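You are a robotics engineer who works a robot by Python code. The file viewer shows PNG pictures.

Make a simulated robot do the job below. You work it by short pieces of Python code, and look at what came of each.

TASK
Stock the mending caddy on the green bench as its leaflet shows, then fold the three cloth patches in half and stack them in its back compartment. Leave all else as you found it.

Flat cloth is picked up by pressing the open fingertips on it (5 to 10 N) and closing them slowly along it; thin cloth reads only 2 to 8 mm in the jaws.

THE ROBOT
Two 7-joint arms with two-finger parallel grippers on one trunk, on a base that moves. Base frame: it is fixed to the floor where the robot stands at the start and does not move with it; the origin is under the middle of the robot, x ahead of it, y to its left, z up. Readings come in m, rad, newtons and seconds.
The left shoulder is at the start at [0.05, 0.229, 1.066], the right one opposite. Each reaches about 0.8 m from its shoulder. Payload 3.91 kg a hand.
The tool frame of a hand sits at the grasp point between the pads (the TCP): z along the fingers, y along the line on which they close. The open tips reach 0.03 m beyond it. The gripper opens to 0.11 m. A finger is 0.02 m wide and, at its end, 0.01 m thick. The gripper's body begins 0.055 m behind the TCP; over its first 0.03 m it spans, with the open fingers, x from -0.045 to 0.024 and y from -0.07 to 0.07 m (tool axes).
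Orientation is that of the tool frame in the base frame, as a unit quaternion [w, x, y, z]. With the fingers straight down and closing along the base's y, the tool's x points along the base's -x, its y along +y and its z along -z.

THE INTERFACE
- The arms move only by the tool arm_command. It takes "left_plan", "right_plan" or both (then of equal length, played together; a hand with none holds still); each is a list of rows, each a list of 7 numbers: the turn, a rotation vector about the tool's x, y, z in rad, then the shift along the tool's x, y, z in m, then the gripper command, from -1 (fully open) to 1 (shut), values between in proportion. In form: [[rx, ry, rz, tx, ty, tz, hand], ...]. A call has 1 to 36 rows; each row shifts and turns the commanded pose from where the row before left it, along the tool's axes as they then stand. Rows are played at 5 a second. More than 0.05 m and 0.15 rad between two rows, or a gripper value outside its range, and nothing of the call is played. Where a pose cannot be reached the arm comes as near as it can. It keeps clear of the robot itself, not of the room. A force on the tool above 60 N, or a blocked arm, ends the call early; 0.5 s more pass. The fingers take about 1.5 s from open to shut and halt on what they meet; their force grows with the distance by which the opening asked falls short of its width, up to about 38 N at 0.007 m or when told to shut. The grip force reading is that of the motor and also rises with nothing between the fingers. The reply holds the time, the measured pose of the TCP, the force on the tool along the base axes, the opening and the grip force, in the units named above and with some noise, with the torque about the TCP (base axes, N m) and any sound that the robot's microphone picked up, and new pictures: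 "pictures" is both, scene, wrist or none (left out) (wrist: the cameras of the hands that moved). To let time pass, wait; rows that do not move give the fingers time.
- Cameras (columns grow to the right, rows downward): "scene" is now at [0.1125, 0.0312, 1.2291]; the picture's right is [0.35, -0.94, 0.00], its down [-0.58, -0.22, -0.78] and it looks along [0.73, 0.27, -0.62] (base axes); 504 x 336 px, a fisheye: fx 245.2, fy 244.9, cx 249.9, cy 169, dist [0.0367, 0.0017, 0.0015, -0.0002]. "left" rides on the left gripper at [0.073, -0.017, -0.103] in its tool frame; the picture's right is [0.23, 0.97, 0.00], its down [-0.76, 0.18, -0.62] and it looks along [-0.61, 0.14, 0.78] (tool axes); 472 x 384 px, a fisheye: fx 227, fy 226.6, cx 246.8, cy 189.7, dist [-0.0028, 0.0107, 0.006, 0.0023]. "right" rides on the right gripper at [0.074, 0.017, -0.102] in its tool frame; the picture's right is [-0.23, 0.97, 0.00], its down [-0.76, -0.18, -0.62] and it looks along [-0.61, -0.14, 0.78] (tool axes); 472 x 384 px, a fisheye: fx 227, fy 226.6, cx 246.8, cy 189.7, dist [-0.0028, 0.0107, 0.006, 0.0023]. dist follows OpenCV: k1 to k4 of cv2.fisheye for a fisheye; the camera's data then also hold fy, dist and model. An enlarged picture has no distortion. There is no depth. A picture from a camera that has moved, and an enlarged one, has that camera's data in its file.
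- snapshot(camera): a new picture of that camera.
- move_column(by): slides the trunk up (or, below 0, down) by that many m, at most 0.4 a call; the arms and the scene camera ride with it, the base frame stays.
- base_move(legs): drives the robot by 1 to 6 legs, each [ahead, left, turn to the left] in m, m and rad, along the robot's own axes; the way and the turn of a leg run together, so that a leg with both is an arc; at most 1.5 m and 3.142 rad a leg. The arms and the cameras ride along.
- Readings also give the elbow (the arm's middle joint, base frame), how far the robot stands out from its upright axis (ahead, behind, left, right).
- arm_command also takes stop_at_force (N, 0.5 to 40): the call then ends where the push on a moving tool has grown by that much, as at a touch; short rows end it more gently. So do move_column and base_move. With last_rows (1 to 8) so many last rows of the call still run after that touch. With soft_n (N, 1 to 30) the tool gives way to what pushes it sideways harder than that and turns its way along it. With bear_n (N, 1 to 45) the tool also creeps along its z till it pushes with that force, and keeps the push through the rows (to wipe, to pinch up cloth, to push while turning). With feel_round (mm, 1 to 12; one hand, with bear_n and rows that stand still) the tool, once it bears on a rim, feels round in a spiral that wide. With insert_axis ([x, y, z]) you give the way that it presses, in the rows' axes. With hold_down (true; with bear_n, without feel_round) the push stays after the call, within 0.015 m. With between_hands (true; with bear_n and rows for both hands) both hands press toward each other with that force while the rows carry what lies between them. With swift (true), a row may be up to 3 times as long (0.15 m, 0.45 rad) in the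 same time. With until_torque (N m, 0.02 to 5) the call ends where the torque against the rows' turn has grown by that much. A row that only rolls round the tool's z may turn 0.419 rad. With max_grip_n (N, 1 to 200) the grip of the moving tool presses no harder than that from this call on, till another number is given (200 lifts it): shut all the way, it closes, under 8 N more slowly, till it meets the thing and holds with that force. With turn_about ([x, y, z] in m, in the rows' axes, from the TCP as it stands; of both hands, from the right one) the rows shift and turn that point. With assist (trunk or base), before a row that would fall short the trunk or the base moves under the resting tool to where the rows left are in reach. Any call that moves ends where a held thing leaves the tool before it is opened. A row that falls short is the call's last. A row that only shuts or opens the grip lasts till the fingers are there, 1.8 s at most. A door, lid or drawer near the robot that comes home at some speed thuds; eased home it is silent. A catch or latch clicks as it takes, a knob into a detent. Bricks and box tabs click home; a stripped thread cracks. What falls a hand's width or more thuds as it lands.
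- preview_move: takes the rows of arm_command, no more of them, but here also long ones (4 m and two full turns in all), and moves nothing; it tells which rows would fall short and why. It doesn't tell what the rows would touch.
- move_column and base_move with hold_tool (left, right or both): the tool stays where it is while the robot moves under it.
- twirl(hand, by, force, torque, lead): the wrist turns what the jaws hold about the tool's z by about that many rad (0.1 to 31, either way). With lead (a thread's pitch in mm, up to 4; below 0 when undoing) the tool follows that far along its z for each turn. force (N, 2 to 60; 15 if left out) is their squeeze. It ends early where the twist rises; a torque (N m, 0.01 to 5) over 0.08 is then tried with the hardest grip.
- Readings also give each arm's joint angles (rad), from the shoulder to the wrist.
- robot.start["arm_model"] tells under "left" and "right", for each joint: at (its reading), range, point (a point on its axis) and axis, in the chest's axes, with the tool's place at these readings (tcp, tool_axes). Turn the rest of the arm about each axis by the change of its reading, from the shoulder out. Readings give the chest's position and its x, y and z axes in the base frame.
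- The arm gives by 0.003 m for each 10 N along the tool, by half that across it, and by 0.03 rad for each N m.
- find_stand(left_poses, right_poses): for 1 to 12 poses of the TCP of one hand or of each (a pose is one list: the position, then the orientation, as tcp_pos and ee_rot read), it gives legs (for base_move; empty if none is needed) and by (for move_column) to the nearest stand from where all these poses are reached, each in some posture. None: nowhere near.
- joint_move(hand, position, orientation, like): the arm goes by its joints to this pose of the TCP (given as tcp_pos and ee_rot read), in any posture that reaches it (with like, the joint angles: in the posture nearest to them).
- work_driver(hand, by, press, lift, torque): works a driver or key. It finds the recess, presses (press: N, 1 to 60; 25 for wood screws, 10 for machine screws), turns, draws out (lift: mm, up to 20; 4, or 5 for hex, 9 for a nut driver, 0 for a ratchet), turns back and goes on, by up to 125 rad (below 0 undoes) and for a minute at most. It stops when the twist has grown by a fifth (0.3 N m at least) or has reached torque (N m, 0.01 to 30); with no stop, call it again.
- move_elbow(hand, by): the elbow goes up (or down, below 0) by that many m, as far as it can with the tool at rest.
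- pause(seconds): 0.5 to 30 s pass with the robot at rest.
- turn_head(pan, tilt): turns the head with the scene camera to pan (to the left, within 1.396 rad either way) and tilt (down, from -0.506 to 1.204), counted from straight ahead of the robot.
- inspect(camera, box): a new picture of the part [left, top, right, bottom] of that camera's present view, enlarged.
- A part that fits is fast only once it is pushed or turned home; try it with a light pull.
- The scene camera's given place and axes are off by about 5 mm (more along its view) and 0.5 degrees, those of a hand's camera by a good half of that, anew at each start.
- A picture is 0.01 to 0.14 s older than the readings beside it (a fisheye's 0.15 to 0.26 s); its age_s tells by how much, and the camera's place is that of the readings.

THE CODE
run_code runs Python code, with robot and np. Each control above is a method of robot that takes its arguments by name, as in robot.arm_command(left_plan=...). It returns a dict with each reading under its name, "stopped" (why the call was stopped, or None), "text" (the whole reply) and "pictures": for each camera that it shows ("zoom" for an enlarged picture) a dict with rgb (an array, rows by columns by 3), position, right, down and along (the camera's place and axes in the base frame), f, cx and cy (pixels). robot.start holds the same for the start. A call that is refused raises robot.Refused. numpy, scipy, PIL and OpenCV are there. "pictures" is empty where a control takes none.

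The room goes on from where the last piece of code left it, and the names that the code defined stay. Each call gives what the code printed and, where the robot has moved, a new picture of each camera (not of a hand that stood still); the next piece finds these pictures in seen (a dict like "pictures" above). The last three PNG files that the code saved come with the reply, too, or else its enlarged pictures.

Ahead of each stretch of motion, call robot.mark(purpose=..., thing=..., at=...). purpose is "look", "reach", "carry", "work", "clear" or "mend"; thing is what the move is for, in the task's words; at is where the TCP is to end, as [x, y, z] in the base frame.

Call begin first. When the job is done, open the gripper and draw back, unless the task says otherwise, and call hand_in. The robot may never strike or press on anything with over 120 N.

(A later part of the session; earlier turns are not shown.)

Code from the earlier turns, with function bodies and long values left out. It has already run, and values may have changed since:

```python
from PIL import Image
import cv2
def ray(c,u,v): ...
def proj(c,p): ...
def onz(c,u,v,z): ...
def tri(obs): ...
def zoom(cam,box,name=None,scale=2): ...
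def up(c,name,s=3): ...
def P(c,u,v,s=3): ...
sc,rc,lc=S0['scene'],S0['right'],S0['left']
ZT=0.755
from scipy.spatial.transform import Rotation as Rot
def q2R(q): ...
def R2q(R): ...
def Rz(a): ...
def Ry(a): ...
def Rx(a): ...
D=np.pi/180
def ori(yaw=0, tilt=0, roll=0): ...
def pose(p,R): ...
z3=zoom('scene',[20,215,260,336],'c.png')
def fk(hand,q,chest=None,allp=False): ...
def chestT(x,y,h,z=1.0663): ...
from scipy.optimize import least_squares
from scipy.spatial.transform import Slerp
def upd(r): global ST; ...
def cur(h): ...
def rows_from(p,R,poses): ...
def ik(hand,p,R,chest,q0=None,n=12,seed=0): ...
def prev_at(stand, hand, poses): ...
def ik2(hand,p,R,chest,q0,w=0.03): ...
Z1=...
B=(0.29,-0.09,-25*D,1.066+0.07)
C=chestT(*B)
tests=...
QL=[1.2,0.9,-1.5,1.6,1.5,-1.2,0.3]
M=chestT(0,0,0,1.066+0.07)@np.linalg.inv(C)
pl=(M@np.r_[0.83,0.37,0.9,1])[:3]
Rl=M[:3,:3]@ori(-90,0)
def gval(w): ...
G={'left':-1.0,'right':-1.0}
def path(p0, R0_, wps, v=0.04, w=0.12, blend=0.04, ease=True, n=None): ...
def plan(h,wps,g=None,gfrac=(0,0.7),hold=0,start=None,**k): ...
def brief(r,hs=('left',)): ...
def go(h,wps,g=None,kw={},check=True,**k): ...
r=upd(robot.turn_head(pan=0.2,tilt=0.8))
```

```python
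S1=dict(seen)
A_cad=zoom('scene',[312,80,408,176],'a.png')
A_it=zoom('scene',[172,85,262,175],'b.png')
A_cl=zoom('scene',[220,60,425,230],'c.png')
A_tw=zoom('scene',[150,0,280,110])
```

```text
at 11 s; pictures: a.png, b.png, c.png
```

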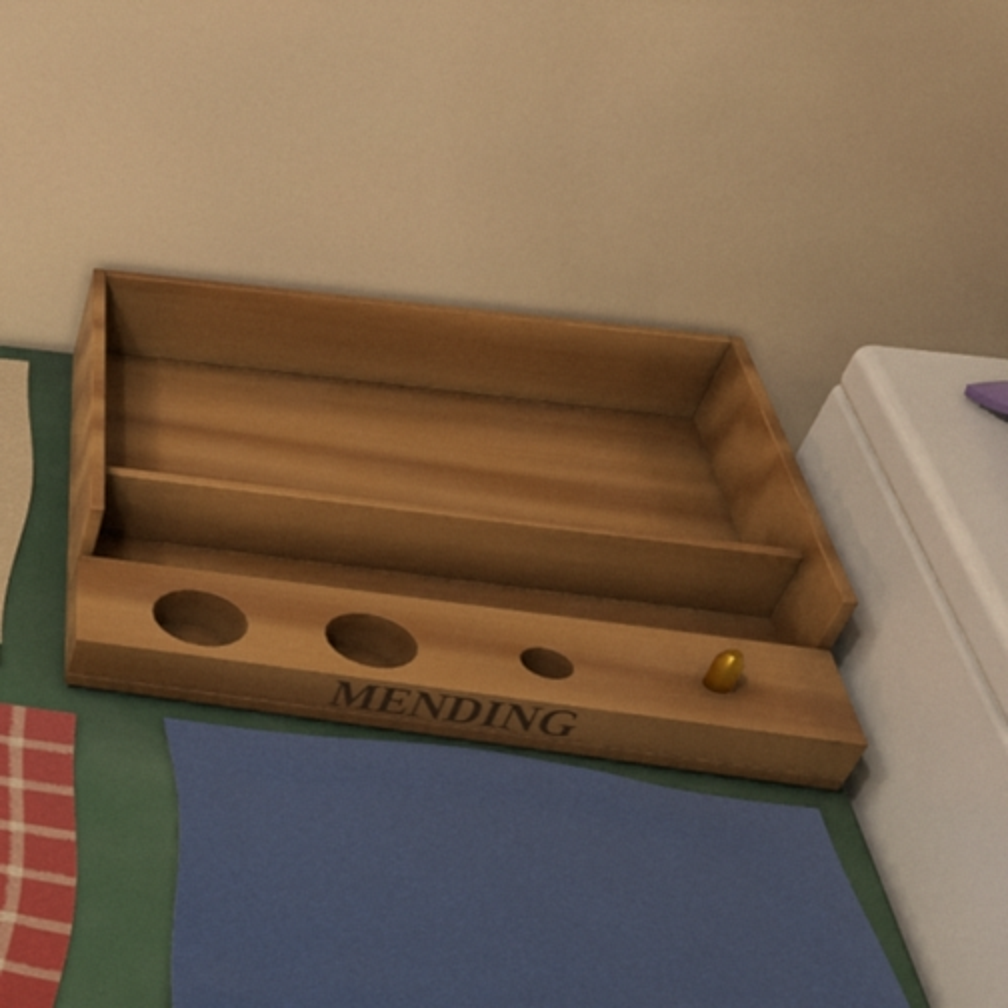

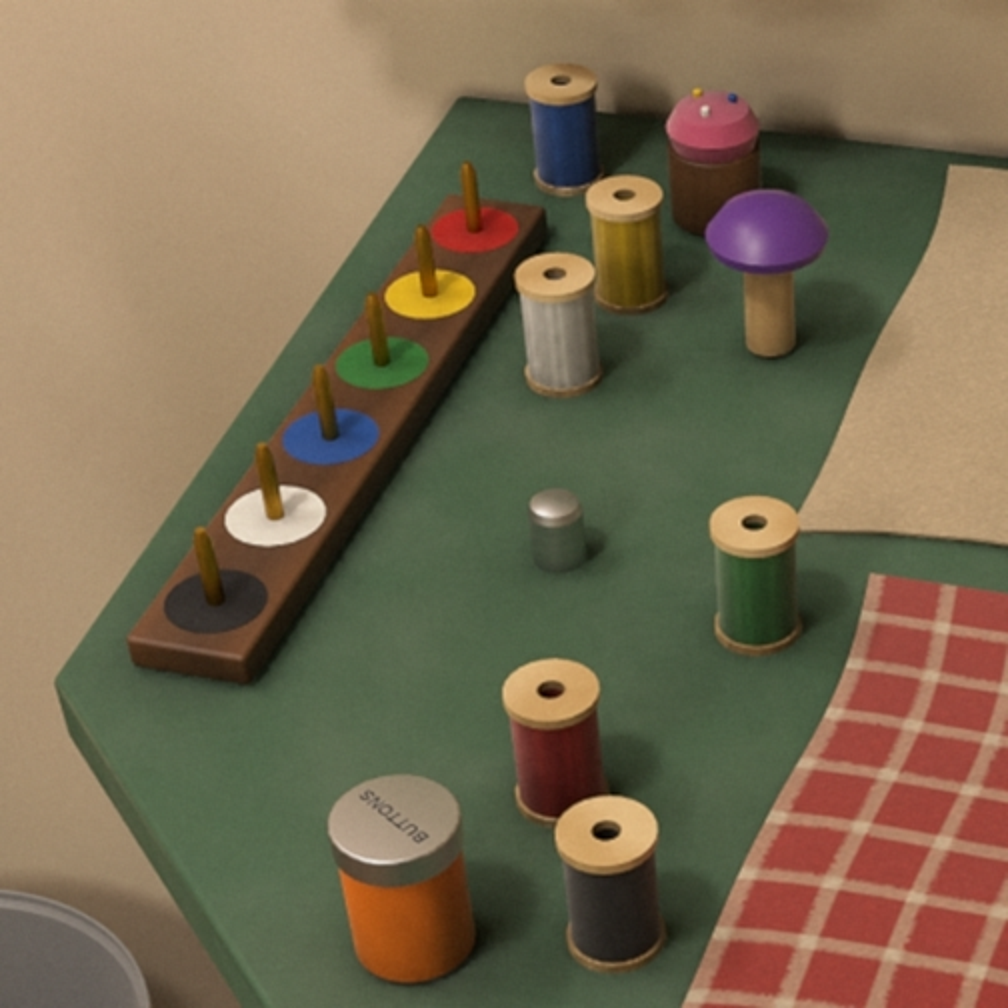

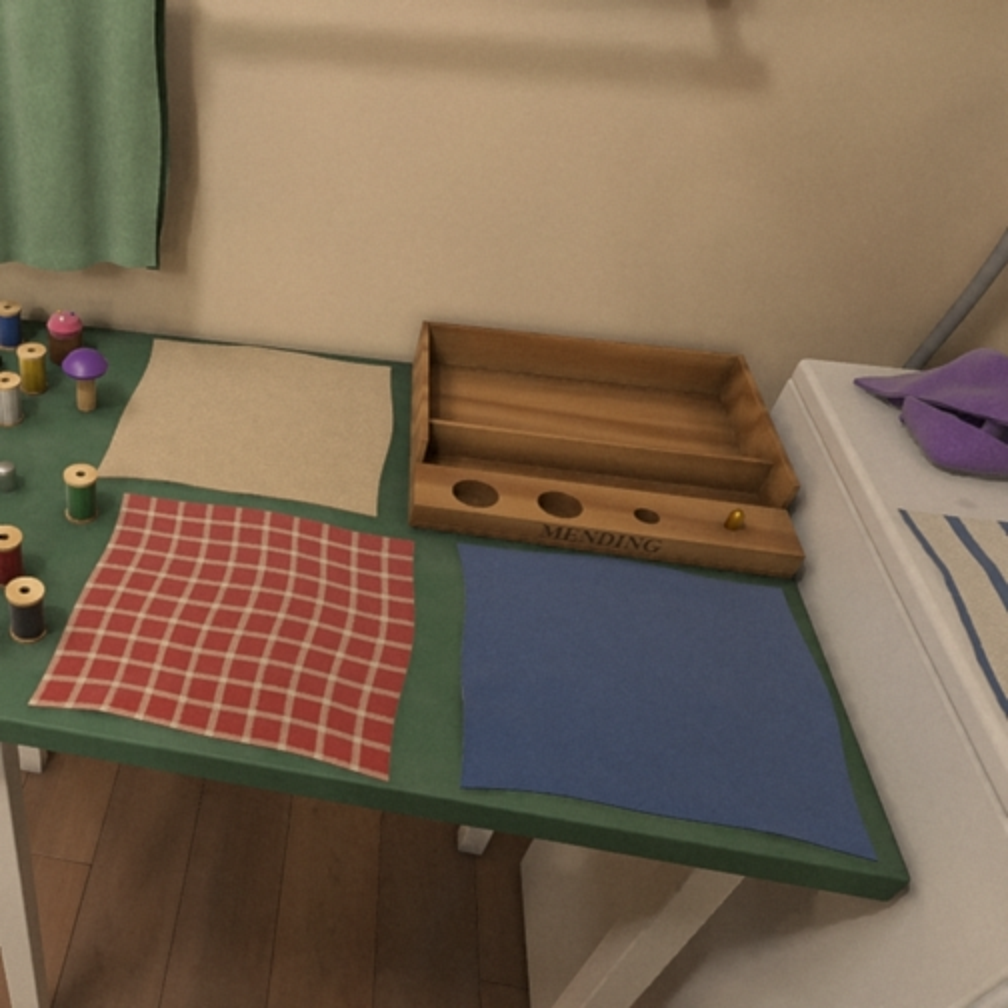

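```python
def Q(c,u,v): return P(c,u,v,2)
def height(c,bot,top,z0):
    b=onz(*Q(c,*bot),z0); d=ray(*Q(c,*top)); p=np.array(c['position'])
    t=((b-p)[:2]@d[:2])/(d[:2]@d[:2]); return b,(p+t*d)
print('FL',height(A_cad,(68,685),(76,639),ZT)); print('FR',height(A_cad,(840,788),(866,745),ZT))
zs=0.783
for n,uv in dict(h1=(200,617),h1l=(153,612),h1r=(247,624),h2=(371,640),h2l=(326,634),h2r=(417,648),h3=(546,662),h3l=(520,658),h3r=(573,667),peg=(722,682),stepBL=(80,555),stepBR=(831,650),stepFL=(76,639),stepFR=(866,745)).items(): print(n,onz(*Q(A_cad,*uv),zs))
print('wallR',height(A_cad,(831,650),(857,601),zs))
for zz in (0.80,0.81,0.82):
    print(zz,[onz(*Q(A_cad,*uv),zz) for uv in [(95,269),(738,338),(857,601),(93,510),(108,468),(801,552)]])
print('floor',[onz(*Q(A_cad,*uv),0.761) for uv in [(108,352),(692,415),(770,618),(100,540)]])
zr=0.767
for n,uv in dict(NL=(130,640),NR=(245,657),FR=(545,207),FL=(447,197),black=(215,600),white=(275,515),blue=(329,435),green=(381,361),yellow=(429,293),red=(474,228)).items(): print(n,onz(*Q(A_it,*uv),zr))
print('rail h',height(A_it,(247,684),(245,657),ZT)); print('pin h',height(A_it,(275,515),(263,443),zr))
for n,(b,t) in dict(black=((616,938),(606,831)),red=((561,797),(551,690)),green=((758,626),(754,522)),white=((563,375),(555,274)),yellow=((630,291),(624,195)),blue=((567,175),(561,81)),tin=((413,937),(394,819)),thim=((559,553),(555,500)),mush=((771,342),(767,205)),push=((714,210),(712,104))).items(): print(n,height(A_it,b,t,ZT))
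def width(c,a,b,z): return np.linalg.norm(onz(*Q(c,*a),z)-onz(*Q(c,*b),z))
print('spool',width(A_it,(555,832),(658,832),0.805),'hole',width(A_it,(592,831),(620,831),0.805),'pin',width(A_it,(260,485),(279,485),0.78),'tin',width(A_it,(329,823),(460,816),0.81),width(A_it,(353,937),(475,932),0.756),'thim',width(A_it,(531,540),(586,540),0.76),'stem',width(A_it,(746,330),(795,330),0.76),'cap',width(A_it,(706,235),(828,235),0.81),'push',width(A_it,(671,180),(760,180),0.77))
for n,uv in dict(bFL=(97,474),bBL=(154,339),bBR=(391,367),bFR=(377,514),rFL=(29,704),rBL=(126,494),rBR=(414,541),rFR=(388,779),uFL=(462,787),uBL=(458,544),uBR=(782,588),uFR=(878,858)).items(): print(n,onz(*Q(A_cl,*uv),ZT))
print('towel',tri([Q(A_cl,157,267),Q(z3,614,552),P(sc,893,304)]))
print('washer',tri([Q(A_cl,803,360),P(sc,1318,434)]))
```

```text
FL (array([ 0.7924, -0.0945,  0.755 ]), array([ 0.7926, -0.0928,  0.7792]))
FR (array([ 0.788 , -0.3984,  0.755 ]), array([ 0.7884, -0.3977,  0.7775]))
h1 [ 0.8129 -0.1429  0.783 ]
h1l [ 0.8125 -0.1237  0.783 ]
h1r [ 0.8119 -0.1618  0.783 ]
h2 [ 0.811  -0.2113  0.783 ]
h2l [ 0.8114 -0.1935  0.783 ]
h2r [ 0.8093 -0.2293  0.783 ]
h3 [ 0.8102 -0.2797  0.783 ]
h3l [ 0.8108 -0.2697  0.783 ]
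h3r [ 0.809  -0.2899  0.783 ]
peg [ 0.8108 -0.3471  0.783 ]
stepBL [ 0.8475 -0.0939  0.783 ]
stepBR [ 0.8416 -0.3957  0.783 ]
stepFL [ 0.7875 -0.092   0.783 ]
stepFR [ 0.781  -0.3932  0.783 ]
wallR (array([ 0.8416, -0.3957,  0.783 ]), array([ 0.8423, -0.3945,  0.8073]))
0.8 [array([ 1.0729, -0.0991,  0.8   ]), array([ 1.0653, -0.402 ,  0.8   ]), array([ 0.8533, -0.4007,  0.8   ]), array([ 0.8571, -0.0959,  0.8   ]), array([ 0.8913, -0.1028,  0.8   ]), array([ 0.8849, -0.387 ,  0.8   ])]
0.81 [array([ 1.0532, -0.0968,  0.81  ]), array([ 1.0458, -0.3934,  0.81  ]), array([ 0.8381, -0.3922,  0.81  ]), array([ 0.8419, -0.0936,  0.81  ]), array([ 0.8753, -0.1003,  0.81  ]), array([ 0.8691, -0.3787,  0.81  ])]
0.82 [array([ 1.0335, -0.0944,  0.82  ]), array([ 1.0262, -0.3849,  0.82  ]), array([ 0.8229, -0.3836,  0.82  ]), array([ 0.8266, -0.0913,  0.82  ]), array([ 0.8593, -0.0979,  0.82  ]), array([ 0.8532, -0.3705,  0.82  ])]
floor [array([ 1.0622, -0.114 ,  0.761 ]), array([ 1.0584, -0.3958,  0.761 ]), array([ 0.892 , -0.3935,  0.761 ]), array([ 0.8931, -0.1078,  0.761 ])]
NL [0.6936 0.3777 0.767 ]
NR [0.6929 0.3386 0.767 ]
FR [0.9778 0.3244 0.767 ]
FL [0.9775 0.3644 0.767 ]
black [0.7184 0.3588 0.767 ]
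white [0.7659 0.3561 0.767 ]
blue [0.814  0.3543 0.767 ]
green [0.8618 0.3517 0.767 ]
yellow [0.909  0.3492 0.767 ]
red [0.9571 0.3469 0.767 ]
rail h (array([0.6936, 0.3404, 0.755 ]), array([0.6942, 0.3393, 0.7658]))
pin h (array([0.7659, 0.3561, 0.767 ]), array([0.7663, 0.3553, 0.7959]))
black (array([0.6069, 0.1938, 0.755 ]), array([0.607 , 0.1935, 0.7976]))
red (array([0.6619, 0.2264, 0.755 ]), array([0.6622, 0.2257, 0.7976]))
green (array([0.7549, 0.1864, 0.755 ]), array([0.7549, 0.1862, 0.797 ]))
white (array([0.8836, 0.2906, 0.755 ]), array([0.8839, 0.2898, 0.7971]))
yellow (array([0.9441, 0.2815, 0.755 ]), array([0.9442, 0.281 , 0.7957]))
blue (array([1.0238, 0.3299, 0.755 ]), array([1.0242, 0.3288, 0.7958]))
tin (array([0.5956, 0.2516, 0.755 ]), array([0.5959, 0.2509, 0.8016]))
thim (array([0.7798, 0.2617, 0.755 ]), array([0.78  , 0.2611, 0.7769]))
mush (array([0.9203, 0.2204, 0.755 ]), array([0.9204, 0.2201, 0.8119]))
push (array([1.0089, 0.2644, 0.755 ]), array([1.0093, 0.2632, 0.8006]))
spool 0.02821796275745031 hole 0.007673935626137064 pin 0.006344634959514006 tin 0.035439800495278576 0.0351823333585396 thim 0.018619449706810093 stem 0.01830592053627418 cap 0.04329316813281614 push 0.03522567899168243
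bFL [0.8125 0.1859 0.755 ]
bBL [1.063  0.1785 0.755 ]
bBR [ 1.0551 -0.0751  0.755 ]
bFR [ 0.8044 -0.0661  0.755 ]
rFL [0.5359 0.1737 0.755 ]
rBL [0.7887 0.154  0.755 ]
rBR [ 0.7739 -0.0975  0.755 ]
rFR [ 0.5204 -0.0794  0.755 ]
uFL [ 0.5235 -0.1277  0.755 ]
uBL [ 0.7773 -0.1338  0.755 ]
uBR [ 0.7733 -0.3872  0.755 ]
uFR [ 0.52   -0.3809  0.755 ]
towel (array([0.9105, 0.1557, 0.9092]), [array([-2.5, -0.5]), array([2.7, 2.6]), array([-0.2, -1.4])])
washer (array([ 1.2681, -0.5593,  0.6969]), [array([0.5, 0.4]), array([-0.2, -0.2])])
at 11 s; pictures: none, as the robot has not moved
```

```python
robot.mark(purpose='reach',thing='spool rail',at=[0.83,0.37,0.9])
r=upd(robot.base_move(legs=[[0.305,-0.025,-25*D]])); print(r['text'])
```

```text
time_s: 13.3
left_tcp_pos: [0.8364, 0.366, 0.8998]
left_ee_rot: [-0.001, 0.708, 0.706, 0.001]
left_wrist_force: [-0.4, 0.2, -0.1]
left_torque: [-0.03, -0.05, 0.01]
left_opening: 0.11
left_grasp_force: 0.0
left_joint angles: [0.998, 1.747, -1.269, 1.44, 1.702, -1.321, -1.44]
left_elbow: [0.5451, 0.3849, 1.161]
right_tcp_pos: [0.3844, -0.5323, 1.0002]
right_ee_rot: [-0.001, 0.383, 0.924, 0.0]
right_wrist_force: [-0.1, -0.1, -0.2]
right_torque: [0.0, -0.01, 0.01]
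right_opening: 0.11
right_grasp_force: 0.1
right_joint angles: [1.466, 1.689, -1.246, 2.388, -1.4, 1.714, -2.082]
right_elbow: [0.094, -0.5929, 1.1451]
trunk travel left (down, up): [-0.357, 0.146]
robot x, y, heading: [0.2943, -0.0909, -0.436]
stands out: [0.36, 0.3, 0.73, 0.6]
chest position: [0.2943, -0.0915, 1.1366]
chest axes: [[0.9041, -0.4274, -0.0003], [0.4274, 0.9041, 0.0001], [0.0002, -0.0002, 1.0]]
head pan, tilt: [0.199, 0.799]
at 13 s; pictures: scene, right, left
```

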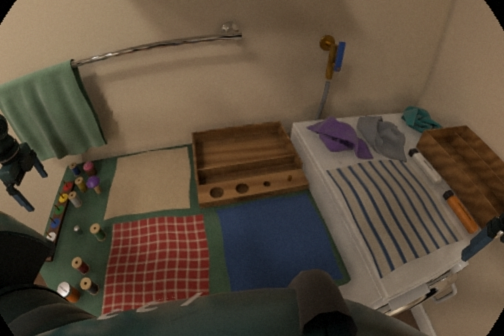

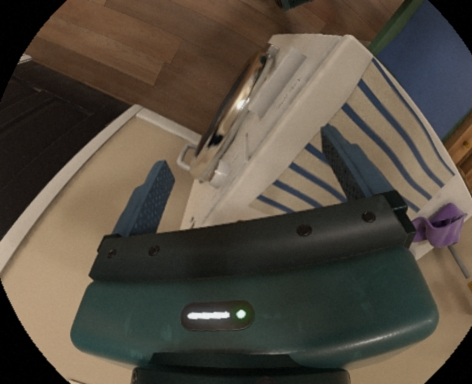

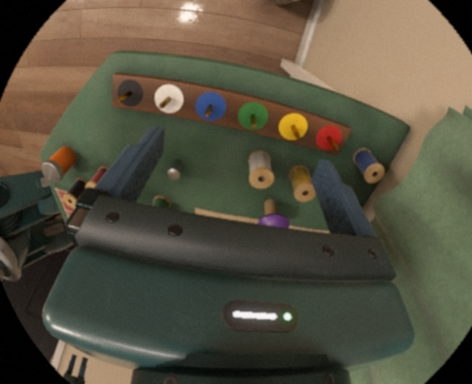

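```python
S2=dict(seen)
L_rail=zoom('left',[105,20,365,200],'a.png')
B_cad=zoom('scene',[185,105,315,225],'b.png')
B_it=zoom('scene',[30,140,130,250],'c.png')
B_it2=zoom('scene',[35,215,125,315])
L_far=zoom('left',[240,100,400,230])
B_cl=zoom('scene',[95,130,360,320])
B_tw=zoom('scene',[0,20,250,200])
```

```text
at 13 s; pictures: a.png, b.png, c.png
```

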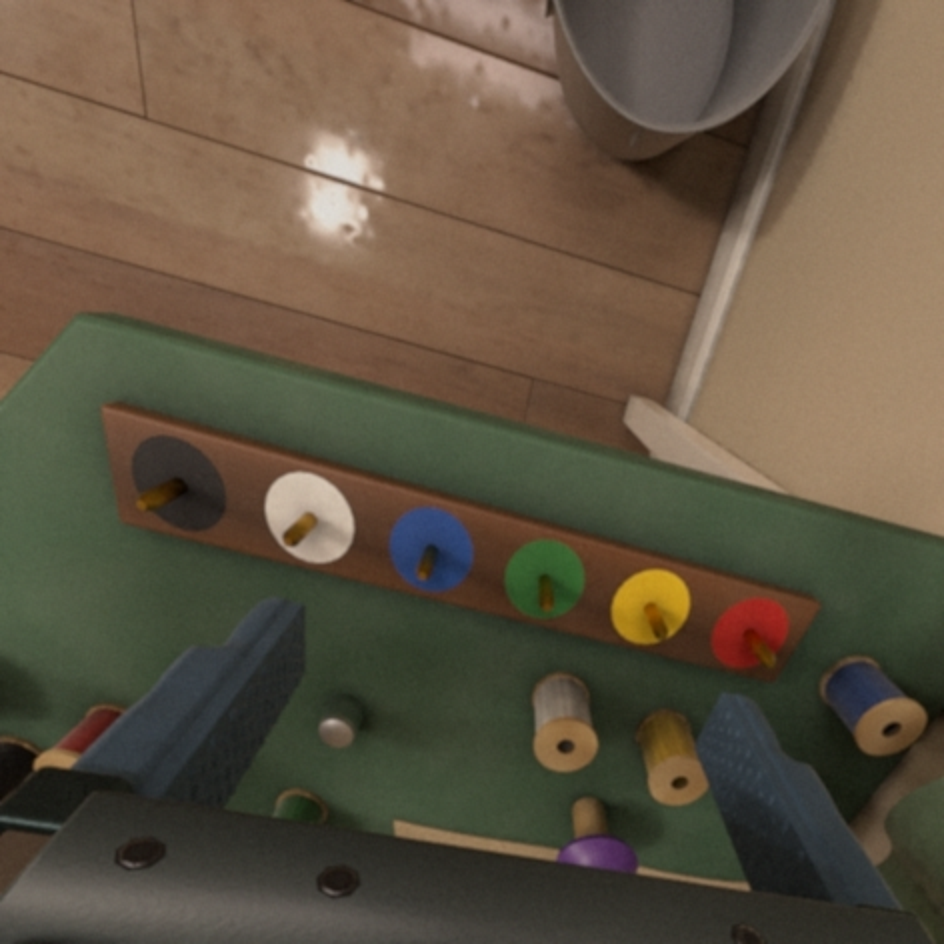

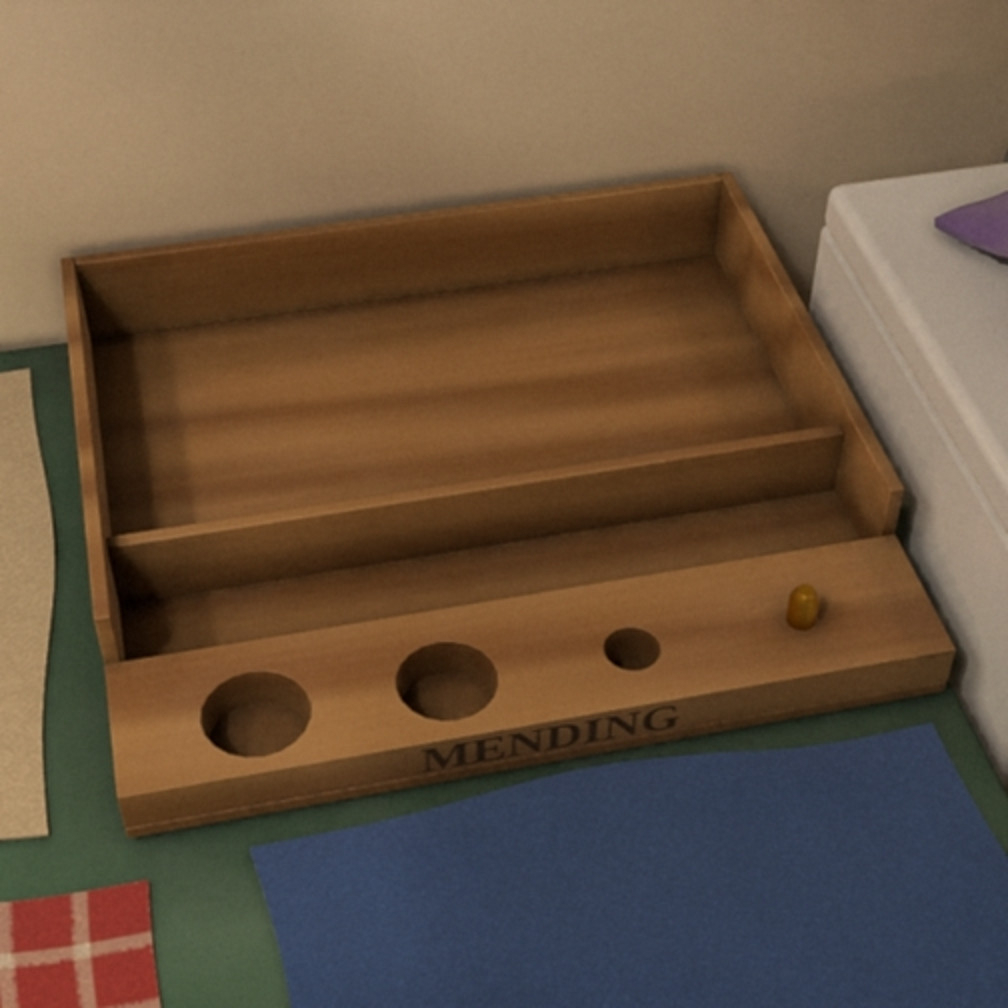

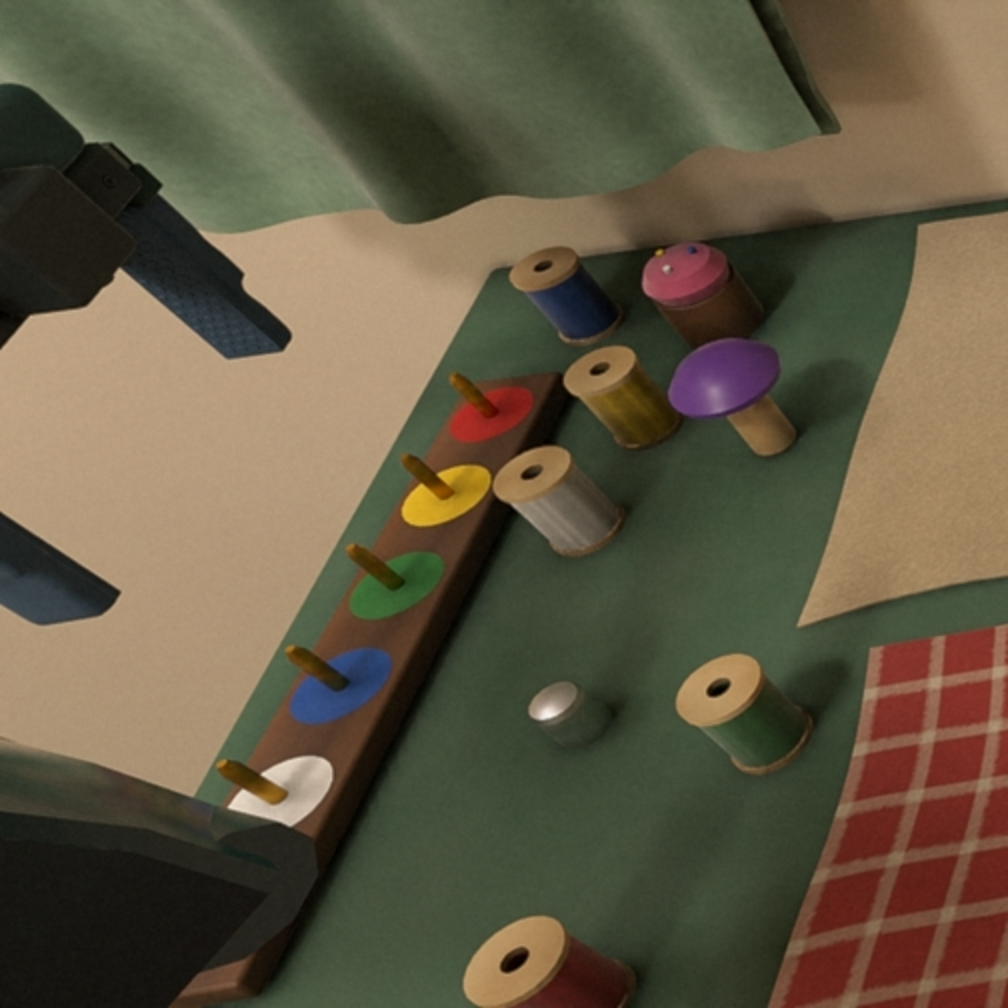

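```python
pinsL=dict(black=(179,483),white=(309.5,517.5),blue=(431,549),green=(544.5,579),yellow=(650.5,607),red=(749.5,633.5))
pinsA=dict(black=(215,600),white=(275,515),blue=(329,435),green=(381,361),yellow=(429,293),red=(474,228))
pinsB=dict(blue=(340,685),green=(396,585),yellow=(446,495),red=(491,414))
for n in pinsL:
    o=[Q(L_rail,*pinsL[n]),Q(A_it,*pinsA[n])]+([Q(B_it,*pinsB[n])] if n in pinsB else [])
    print(n,tri(o),onz(*o[0],0.765), onz(*o[-1],0.765))
for n,(l,a,b) in dict(white=((565,746),(555,274),(532,472)),yellow=((681,782),(624,195),(599,369)),blue=((892,729),(561,81),(543,266))).items():
    print(n,tri([Q(L_rail,*l),Q(A_it,*a),Q(B_it,*b)]),tri([Q(A_it,*a),Q(B_it,*b)]))
for n,(a,b) in dict(h1=((200,617),(256,714)),h2=((371,640),(446,681)),h3=((546,662),(632,649)),FR=((866,745),(954,651)),FL=((76,639),(119,797)),BR=((738,338),(731,173)),BL=((95,269),(63,259)),wR=((857,601),(903,489)),wL=((93,510),(96,619)),dR=((801,552),(840,432)),dL=((108,470),(110,546))).items():
    print(n,tri([Q(A_cad,*a),Q(B_cad,*b)]))
print('washer',tri([Q(A_cad,862,348),Q(B_cad,833,187)]))
print('towel',tri([Q(A_cl,157,267),Q(B_it,838,131)]))
def overlay(c,pts,name,s=2,col=(0,255,0),lines=()):
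    im=np.array(Image.fromarray(c['rgb']).resize((int(c['rgb'].shape[1]*s),int(c['rgb'].shape[0]*s)),Image.BICUBIC))
    f=lambda p: tuple(int(round(x*16)) for x in (proj(c,p)+.5)*s-.5)
    for p in pts: cv2.circle(im,f(p),2*16,col,-1,cv2.LINE_AA,4)
    for l in lines:
        for a,b in zip(l[:-1],l[1:]): cv2.line(im,f(a),f(b),col,1,cv2.LINE_AA,4)
    Image.fromarray(im).save(name)
p,R=cur('left')
zf1=zoom('left',[120,110,190,180]); zf2=zoom('left',[295,140,365,210])
tips=[p+R@np.array([x,y,0.03]) for x in (-0.01,0.01) for y in (-0.065,-0.055,0.055,0.065)]
overlay(zf1,tips,'a.png'); overlay(zf2,tips,'b.png')
```

```text
black (array([0.7093, 0.3598, 0.7723]), [array([4.7, 7.6]), array([-8.3,  1.9])]) [0.7031 0.3621 0.765 ] [0.7207 0.3601 0.765 ]
white (array([0.7558, 0.3575, 0.7718]), [array([4., 8.]), array([-8.6,  2.8])]) [0.7508 0.3606 0.765 ] [0.7684 0.3574 0.765 ]
blue (array([0.8042, 0.3562, 0.774 ]), [array([5.4, 9.2]), array([-9. , -0.8]), array([0.6, 5.1])]) [0.7984 0.3593 0.765 ] [0.8166 0.3671 0.765 ]
green (array([0.8511, 0.3538, 0.7733]), [array([5.3, 9.7]), array([-8.9,  0.4]), array([0.7, 5.4])]) [0.8459 0.3578 0.765 ] [0.8647 0.3645 0.765 ]
yellow (array([0.8985, 0.3517, 0.7721]), [array([5.4, 9.8]), array([-8.6,  1.1]), array([1.3, 5.9])]) [0.8931 0.3563 0.765 ] [0.913 0.362 0.765]
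red (array([0.9463, 0.3495, 0.771 ]), [array([5.9, 9.8]), array([-8.2,  2.2]), array([1.9, 5.8])]) [0.9401 0.3547 0.765 ] [0.9612 0.3595 0.765 ]
white (array([0.8753, 0.2933, 0.8005]), [array([5.3, 8.7]), array([-8.6,  1.6]), array([2.7, 6. ])]) (array([0.8723, 0.2873, 0.8078]), [array([-2.6, -4.4]), array([4. , 2.3])])
yellow (array([0.9346, 0.2843, 0.7988]), [array([5.3, 8.4]), array([-8.1,  2.4]), array([3.7, 5.6])]) (array([0.9286, 0.2776, 0.8082]), [array([-2.4, -4.3]), array([3.7, 2.3])])
blue (array([1.0159, 0.3323, 0.7973]), [array([7.3, 9.3]), array([-7.4,  2.9]), array([4.2, 5.9])]) (array([1.0081, 0.3248, 0.8079]), [array([-2.2, -4.2]), array([3.5, 2.4])])
h1 (array([ 0.8068, -0.1383,  0.7895]), [array([-3.4, -2.6]), array([4.6, 1.8])])
h2 (array([ 0.8069, -0.2063,  0.788 ]), [array([-4. , -2.5]), array([4.9, 1.5])])
h3 (array([ 0.807 , -0.2748,  0.7867]), [array([-4. , -1.9]), array([4.3, 1. ])])
FR (array([ 0.781 , -0.3895,  0.7837]), [array([-4.9, -1.3]), array([4.6, 0.3])])
FL (array([ 0.7836, -0.0884,  0.7882]), [array([-3.2, -2.7]), array([4.6, 1.9])])
BR (array([ 1.056 , -0.395 ,  0.8057]), [array([-2.9, -1.1]), array([2.8, 0.6])])
BL (array([ 1.0511, -0.094 ,  0.8135]), [array([-2.2, -2.6]), array([3.3, 2.1])])
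wR (array([ 0.8413, -0.3903,  0.8086]), [array([-4.5, -1.2]), array([4.2, 0.4])])
wL (array([ 0.8425, -0.0903,  0.8124]), [array([-3.5, -3.3]), array([5.2, 2.5])])
dR (array([ 0.8831, -0.3823,  0.802 ]), [array([-4.4, -1.4]), array([4.2, 0.5])])
dL (array([ 0.8808, -0.098 ,  0.8084]), [array([-3.3, -3.2]), array([4.9, 2.5])])
washer (array([ 0.9862, -0.4138,  0.8423]), [array([-4.5, -1.4]), array([4.2, 0.6])])
towel (array([1.0024, 0.1678, 0.8667]), [array([-0.5, -0.9]), array([1.8, 1.4])])
at 13 s; pictures: a.png, b.png
```

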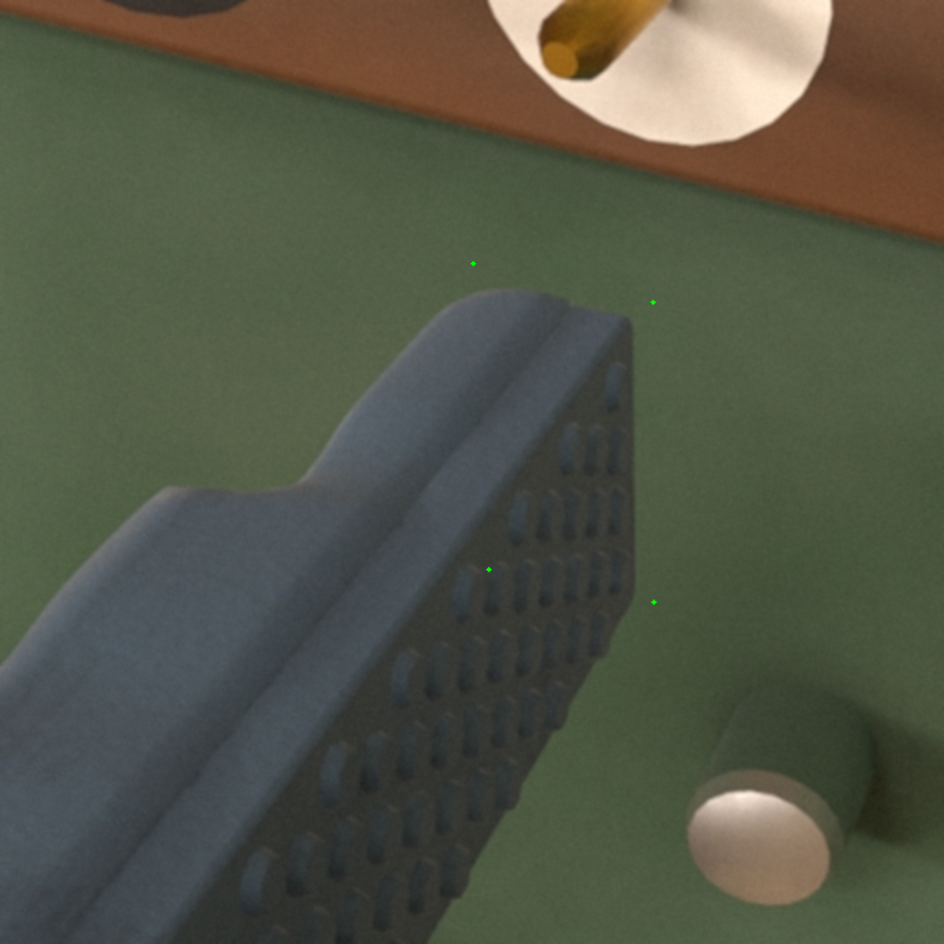

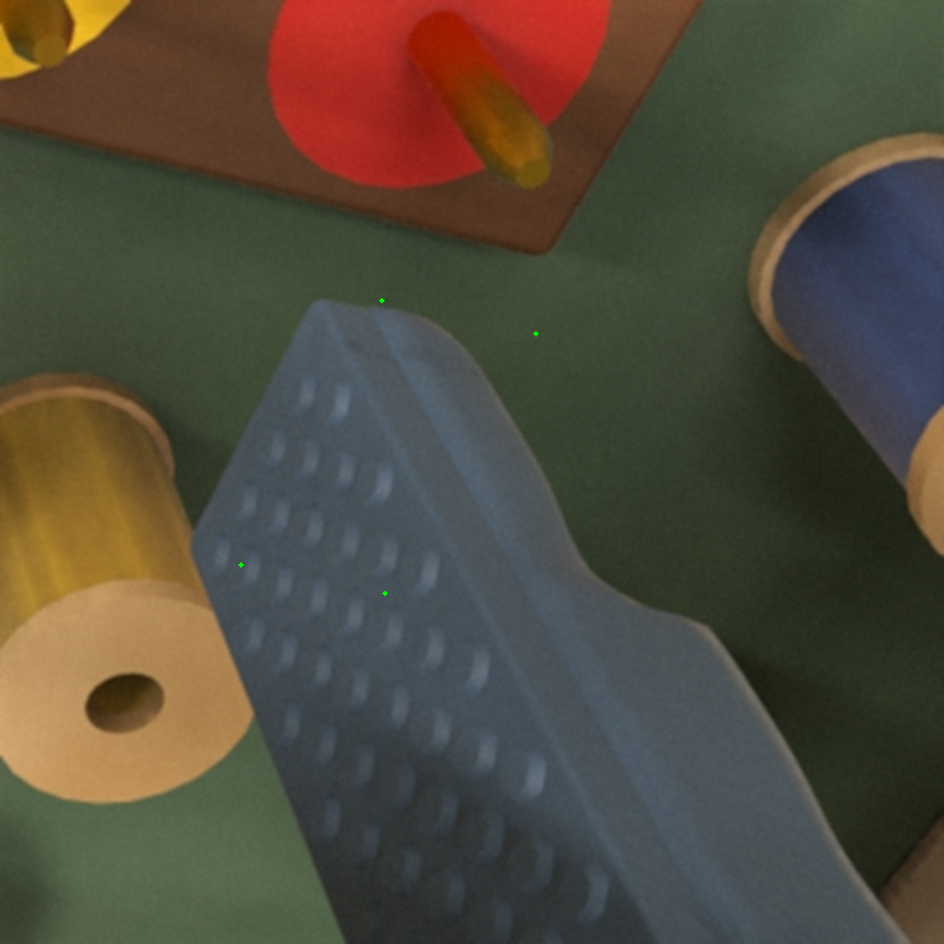

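```python
def corr(c,dp,dr,gp=None,gr=None,piv=None):
    A=np.array([c['right'],c['down'],c['along']]).T
    u,s,vt=np.linalg.svd(A); A=u@vt
    pos=np.array(c['position'])+A@dp; A=A@Rot.from_rotvec(dr).as_matrix()
    if gp is not None:
        Rg=Rot.from_rotvec(gr).as_matrix(); pos=piv+Rg@(pos-piv)+gp; A=Rg@A
    d=dict(c); d.update(position=pos,right=A[:,0],down=A[:,1],along=A[:,2]); return d
OBS=[] # (cam,kind,group,name,u,v,sigma px)
GRP={} # group: (pivot, sigma pos(3), sigma rot(3))
TOOL=[] # (cam,kind,world point known,u,v,sigma)
LEV={} # name: (level name)
def add(kind,grp,name,o,sig=1.0): OBS.append((o[0],kind,grp,name,o[1],o[2],sig))
GRP['A']=(np.zeros(3),[.002,.002,.0005],[.0005,.0005,.003]); GRP['B']=(np.array([.29,-.09,0]),[1e-4]*3,[1e-4]*3)
GRP['L2']=(cur('left')[0],[.002]*3,[.005]*3)
GRP['L0']=(np.array(robot.start['left_tcp_pos']),[.003]*3,[.006]*3); GRP['R0']=(np.array(robot.start['right_tcp_pos']),[.003]*3,[.006]*3)
for n in pinsL:
    add('left','L2','pin_'+n,Q(L_rail,*pinsL[n]),.6); add('scene','A','pin_'+n,Q(A_it,*pinsA[n]),.7); LEV['pin_'+n]='railtop'
    if n in pinsB: add('scene','B','pin_'+n,Q(B_it,*pinsB[n]),.7)
for n,(l,a,b) in dict(white=((565,746),(555,274),(532,472)),yellow=((681,782),(624,195),(599,369)),blue=((892,729),(561,81),(543,266)),green=(None,(754,522),(718,687)),red=(None,(551,690),(514,959)),black=(None,(606,831),None)).items():
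    if l: add('left','L2','sp_'+n,Q(L_rail,*l),.6)
    add('scene','A','sp_'+n,Q(A_it,*a),.7)
    if b: add('scene','B','sp_'+n,Q(B_it,*b),.7)
    LEV['sp_'+n]='spooltop'
add('right','R0','sp_black',P(rc,1229,557),.5); add('right','R0','sp_red',P(rc,1248,611),.5)
add('left','L2','thim',Q(L_rail,337,732),1); add('scene','A','thim',Q(A_it,555,503),1.5); add('scene','B','thim',Q(B_it,552,700),1.5)
add('scene','A','tin',Q(A_it,394,819),1); add('right','R0','tin',P(rc,1307,528),.6); add('left','L0','tin',P(lc,514,567),.6)
for n,(a,b) in dict(h1=((200,617),(256,714)),h2=((371,640),(446,681)),h3=((546,662),(632,649)),FR=((866,745),(954,651)),FL=((76,639),(119,797)),BR=((738,338),(731,173)),BL=((95,269),(63,259)),wR=((857,601),(903,489)),wL=((93,510),(96,619)),dR=((801,552),(840,432)),dL=((108,470),(110,546)),sBR=((831,650),(895,535)),sBL=((80,555),(105,663)),peg=((722,682),(802,619))).items():
    add('scene','A',n,Q(A_cad,*a),.8); add('scene','B',n,Q(B_cad,*b),.8)
    LEV[n]='step' if n in('h1','h2','h3','FR','FL','sBR','sBL','peg') else 'div' if n[0]=='d' else 'wall'
for n,(a,b,cb) in dict(bFL=((97,474),(797,626),B_it),bBL=((154,339),(919,225),B_it),rBL=((126,494),(870,647),B_it),bBR=((391,367),(29,369),B_cad),bFR=((377,514),(48,836),B_cad),rBR=((414,541),(149,881),B_cad),uBL=((458,544),(251,848),B_cad),uBR=((782,588),(933,724),B_cad)).items():
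    add('scene','A',n,Q(A_cl,*a),.7); add('scene','B',n,Q(cb,*b),1); LEV[n]='cloth'
add('left','L2','bFL',Q(L_rail,394,820),.7)
for n,(a,rr,ll) in dict(rFL=((29,704),(1187,423),(403,400)),rFR=((388,779),(754,478),(69,346)),uFL=((462,787),(668,504),(26,349))).items():
    add('scene','A',n,Q(A_cl,*a),.7); add('right','R0',n,P(rc,*rr),.6); add('left','L0',n,P(lc,*ll),.6); LEV[n]='cloth'
p,R=cur('left')
for c,loc,uv in [(zf1,(0.01,-0.055,0.03),(631,317)),(zf1,(-0.01,-0.055,0.03),(636,594)),(zf2,(0.01,0.055,0.03),(318,298)),(zf2,(-0.01,0.055,0.03),(191,541))]:
    TOOL.append((Q(c,*uv),'left',p,R,np.array(loc),3))
CAL={}
def bundle(verbose=True):
    global PTS,LV,GS
    kinds=['scene','left','right']; gs=list(GRP); names=sorted({o[3] for o in OBS}); lv=sorted(set(LEV.values()))
    x0=[np.zeros(6*3+6*len(gs)+3)]
    init={}
    for n in names:
        oo=[(o[0],o[4],o[5]) for o in OBS if o[3]==n]
        init[n]=PTS[n] if n in globals().get('PTS',{}) else (tri(oo)[0] if len(oo)>1 else onz(*oo[0],0.78))
    x0+= [init[n] for n in names]+[[np.mean([init[n][2] for n in names if LEV.get(n)==l]) for l in lv]]
    x0=np.concatenate(x0); o1=18; o2=o1+6*len(gs); o3=o2+3; o4=o3+3*len(names)
    cams={}
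    for o in OBS: cams[id(o[0])]=(o[0],o[1],o[2])
    def f(x):
        cc={}
        for k,(c,kind,g) in cams.items():
            i=kinds.index(kind)*6; j=o1+6*gs.index(g); cc[k]=corr(c,x[i:i+3],x[i+3:i+6],x[j:j+3],x[j+3:j+6],GRP[g][0])
        X=x[o3:o4].reshape(-1,3); res=[]
        for c,kind,g,n,u,v,s in OBS: res.append((proj(cc[id(c)],X[names.index(n)])-[u,v])/s)
        for (c,u,v),kind,p,R,loc,s in TOOL:
            i=kinds.index(kind)*6; res.append((proj(corr(c,x[i:i+3],x[i+3:i+6]),p+R@(loc+np.sign(loc)*x[o2:o3]))-[u,v])/s)
        res+= [x[0:3]/[.004,.004,.008],x[3:6]/.008,x[6:9]/.0025,x[9:12]/.005,x[12:15]/.0025,x[15:18]/.005,x[o2:o3]/.001]
        for j,g in enumerate(gs): res+=[x[o1+6*j:o1+6*j+3]/GRP[g][1],x[o1+6*j+3:o1+6*j+6]/GRP[g][2]]
        res.append(np.array([(X[names.index(n)][2]-x[o4+lv.index(l)])/3e-4 for n,l in LEV.items() if n in names]))
        return np.concatenate(res)
    s=least_squares(f,x0,loss='soft_l1',x_scale=0.003,max_nfev=40); x=s.x
    for i,k in enumerate(kinds): CAL[k]=(x[6*i:6*i+3],x[6*i+3:6*i+6])
    GS={g:x[o1+6*j:o1+6*j+6] for j,g in enumerate(gs)}
    PTS={n:x[o3+3*i:o3+3*i+3] for i,n in enumerate(names)}; LV=dict(zip(lv,x[o4:]))
    rr=s.fun[:2*len(OBS)].reshape(-1,2)
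    if verbose:
        print('rms',np.sqrt((rr**2).mean()),'tip',x[o2:o3]); print(CAL); print(GS); print(LV)
        print([(OBS[i][2],OBS[i][3],np.round(rr[i],1)) for i in range(len(OBS)) if abs(rr[i]).max()>2])
PTS={}
bundle()
for n,p in PTS.items(): print(n,p)
```

```text
rms 0.6208254236618103 tip [-0.0005  0.0001 -0.0003]
{'scene': (array([ 0.0034,  0.0034, -0.0006]), array([ 0.0032, -0.0013, -0.0065])), 'left': (array([ 0.0026,  0.0009, -0.0039]), array([-0.0013, -0.0018,  0.0056])), 'right': (array([-0.0019,  0.0024, -0.0012]), array([-0.0014, -0.0008,  0.0002]))}
{'A': array([-0.0014,  0.0064,  0.    ,  0.    , -0.0001, -0.0006]), 'B': array([-0., -0., -0.,  0., -0.,  0.]), 'L2': array([ 0.0025, -0.0064,  0.0039, -0.0013, -0.0024, -0.0034]), 'L0': array([-0.0024, -0.0045,  0.0019, -0.001 ,  0.0004, -0.0024]), 'R0': array([ 0.0005, -0.0026,  0.0031, -0.0004, -0.0009, -0.0005])}
{'cloth': np.float64(0.7614982898703013), 'div': np.float64(0.805011057064662), 'railtop': np.float64(0.7722134387722472), 'spooltop': np.float64(0.8019075186507937), 'step': np.float64(0.7872158323169225), 'wall': np.float64(0.8098893836922653)}
[('A', 'bFL', array([-2. ,  1.3])), ('A', 'rFR', array([-0.1, -3.2])), ('A', 'uFL', array([ 0.1, -4.5]))]
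BL [ 1.0564 -0.092   0.8099]
BR [ 1.0521 -0.3912  0.8099]
FL [ 0.783  -0.0878  0.7872]
FR [ 0.7785 -0.3872  0.7872]
bBL [1.0509 0.1818 0.7615]
bBR [ 1.0454 -0.0687  0.7616]
bFL [0.7989 0.1902 0.7615]
bFR [ 0.7923 -0.0608  0.7615]
dL [ 0.8837 -0.0968  0.805 ]
dR [ 0.8808 -0.3799  0.805 ]
h1 [ 0.808  -0.1378  0.7872]
h2 [ 0.8071 -0.2057  0.7872]
h3 [ 0.8064 -0.2741  0.7872]
peg [ 0.8063 -0.3398  0.7873]
pin_black [0.7083 0.3588 0.7723]
pin_blue [0.8034 0.355  0.7722]
pin_green [0.8509 0.3529 0.7722]
pin_red [0.9457 0.3488 0.7722]
pin_white [0.7558 0.3567 0.7722]
pin_yellow [0.8983 0.3509 0.7722]
rBL [0.7799 0.1578 0.7615]
rBR [ 0.7656 -0.0927  0.7615]
rFL [0.5291 0.1753 0.7614]
rFR [ 0.5181 -0.0752  0.7615]
sBL [ 0.8433 -0.0887  0.7872]
sBR [ 0.8386 -0.3891  0.7872]
sp_black [0.6007 0.1956 0.8004]
sp_blue [1.012  0.3314 0.8018]
sp_green [0.7461 0.1888 0.8019]
sp_red [0.6544 0.2276 0.8019]
sp_white [0.8741 0.2922 0.8019]
sp_yellow [0.9326 0.2835 0.8018]
thim [0.7698 0.2629 0.7815]
tin [0.5885 0.2523 0.8051]
uBL [ 0.7706 -0.1284  0.7615]
uBR [ 0.7672 -0.3792  0.7615]
uFL [ 0.5231 -0.1233  0.7615]
wL [ 0.8441 -0.0892  0.8099]
wR [ 0.8408 -0.3891  0.8099]
at 13 s; pictures: none, as the robot has not moved
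```

```python
def cc(c,kind): return corr(c,*CAL[kind])
robot.mark(purpose='reach',thing='spool rail',at=[0.8246,0.36,0.845])
r=go('left',[([0.8246,0.360,0.845],ori(-92.2,0))],g=gval(0.072),v=0.025,gfrac=(0,0.6))
L3=zoom('left',[60,10,420,250],'a.png')
L3b=zoom('left',[160,60,320,200],'b.png')
```

```text
left t 14.6 p [0.8252, 0.3597, 0.8454] z [ 0.001  0.001 -1.   ] y [ 0.999 -0.037  0.001] F [-0.3, 0.0, 0.3] T [0.01, -0.03, -0.01] open 0.0722 0.0 q [0.93, 1.728, -1.379, 1.466, 1.721, -1.143, -1.45]
["left joints allow a turn about the tool's z of: [1.396, -4.363]"]
at 15 s; pictures: scene, left, a.png, b.png
```

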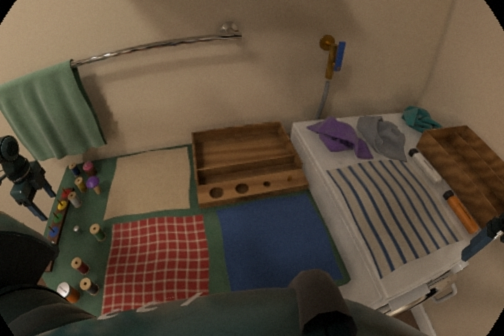

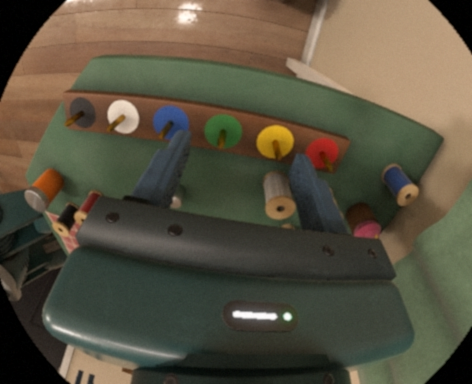

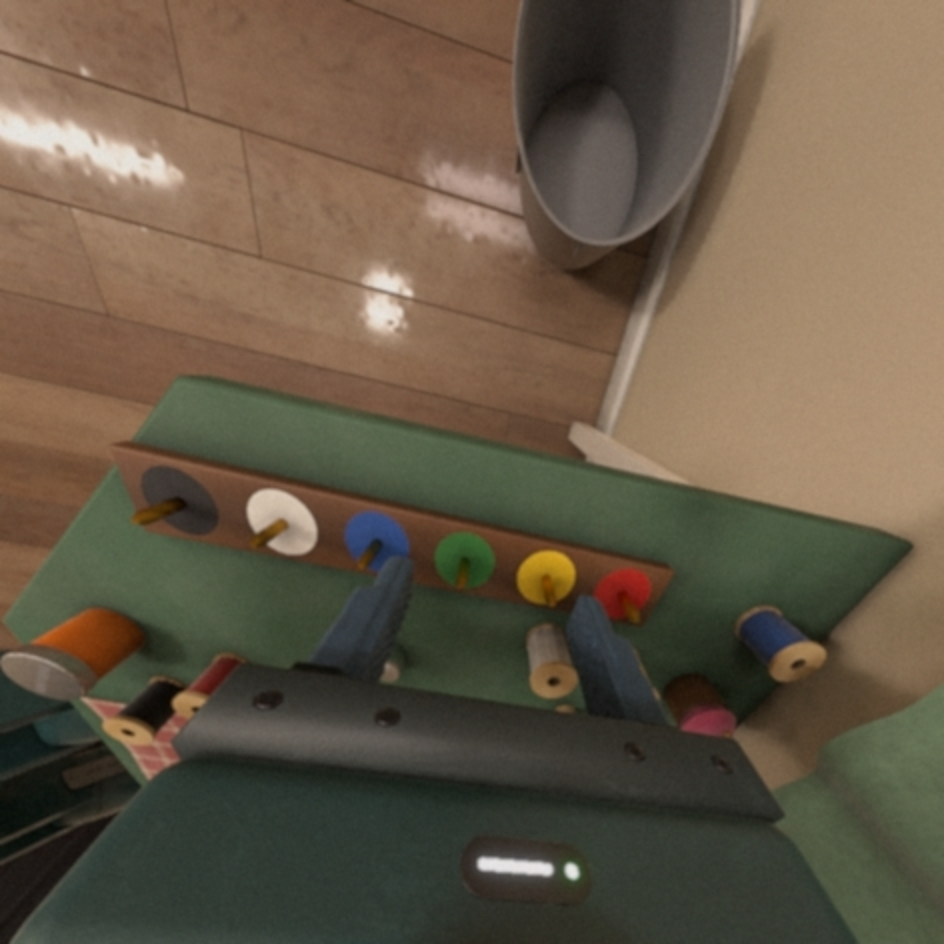

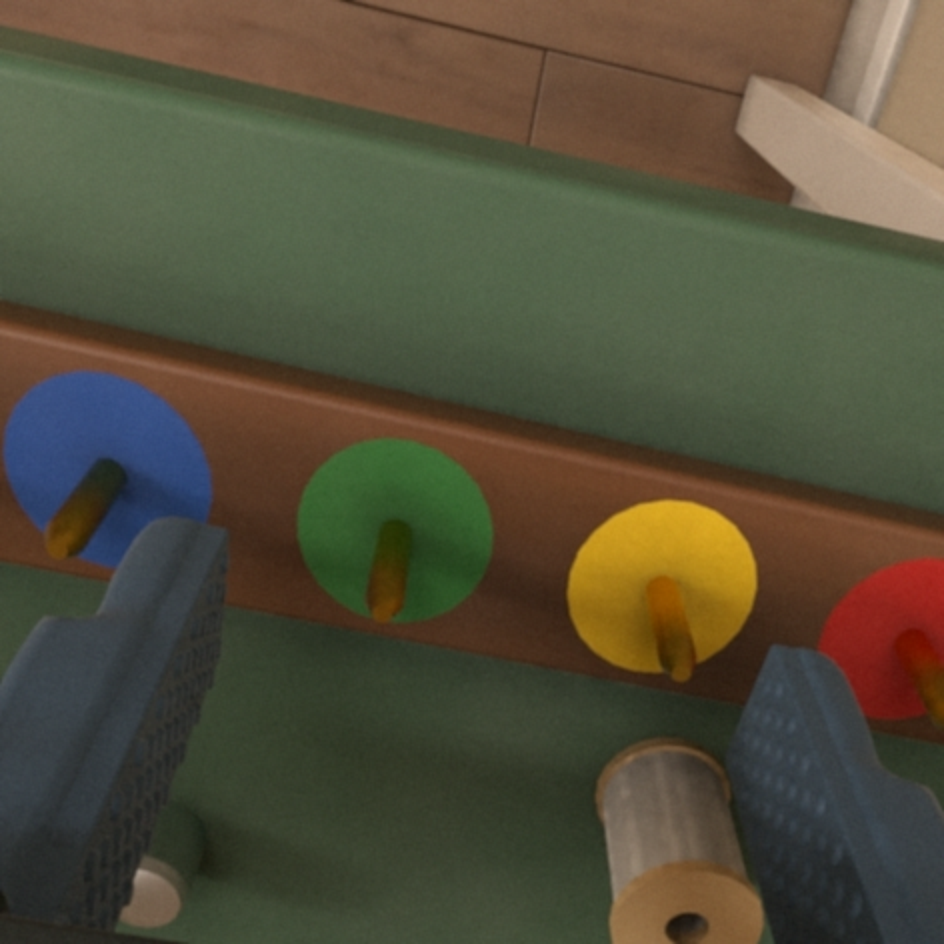

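```python
pins3=dict(black=(180,500),white=(282,522),blue=(377,541),green=(464.5,560),yellow=(546,578),red=(623,594.5))
for n in pins3:
    print(n,tri([Q(cc(L_rail,'left'),*pinsL[n]),Q(cc(L3,'left'),*pins3[n])]),onz(*Q(cc(L3,'left'),*pins3[n]),0.768))
for n,(a,b) in dict(white=((565,746),(553,681)),blue=((892,729),(798,663))).items(): print(n,tri([Q(cc(L_rail,'left'),*a),Q(cc(L3,'left'),*b)]))
print(L3['position'],cur('left')[0])
```

```text
black (array([0.7655, 0.4076, 0.8921]), [array([-3. , -8.9]), array([4.8, 9.1])]) [0.6643 0.3578 0.768 ]
white (array([0.7945, 0.4158, 0.9156]), [array([ -4.8, -15.9]), array([ 9.1, 20.2])]) [0.7122 0.3559 0.768 ]
blue (array([0.8139, 0.4274, 0.9465]), [array([-10.4, -34.4]), array([ 51.5, 123.6])]) [0.7604 0.3547 0.768 ]
green (array([0.8189, 0.4411, 0.9816]), [array([ -54.7, -135.2]), array([-27.2, -55.5])]) [0.808  0.3528 0.768 ]
yellow (array([0.8138, 0.4464, 0.9947]), [array([-501.1, -680.6]), array([-34.9, -43.5])]) [0.8557 0.3506 0.768 ]
red (array([0.8485, 0.4139, 0.9168]), [array([-48.2, -24.9]), array([59.5, 29.9])]) [0.9039 0.3487 0.768 ]
white (array([0.8719, 0.2975, 0.7961]), [array([-0.2,  0.1]), array([ 0.1, -0.1])])
blue (array([1.0111, 0.3377, 0.7953]), [array([-0.,  0.]), array([ 0., -0.])])
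[0.8107 0.4333 0.9475] [0.8252 0.3597 0.8454]
at 15 s; pictures: none, as the robot has not moved
```

```python
L4=zoom('left',[60,10,420,250],'a.png')
C_it=zoom('scene',[20,150,140,310],'b.png')
print(np.abs(L4['rgb'].astype(float)-L3['rgb']).mean())
C_cad=zoom('scene',[185,105,315,225]); print(np.abs(C_cad['rgb'].astype(float)-B_cad['rgb']).mean())
```

```text
5.684544970315043
2.055568678088519
at 15 s; pictures: a.png, b.png
```

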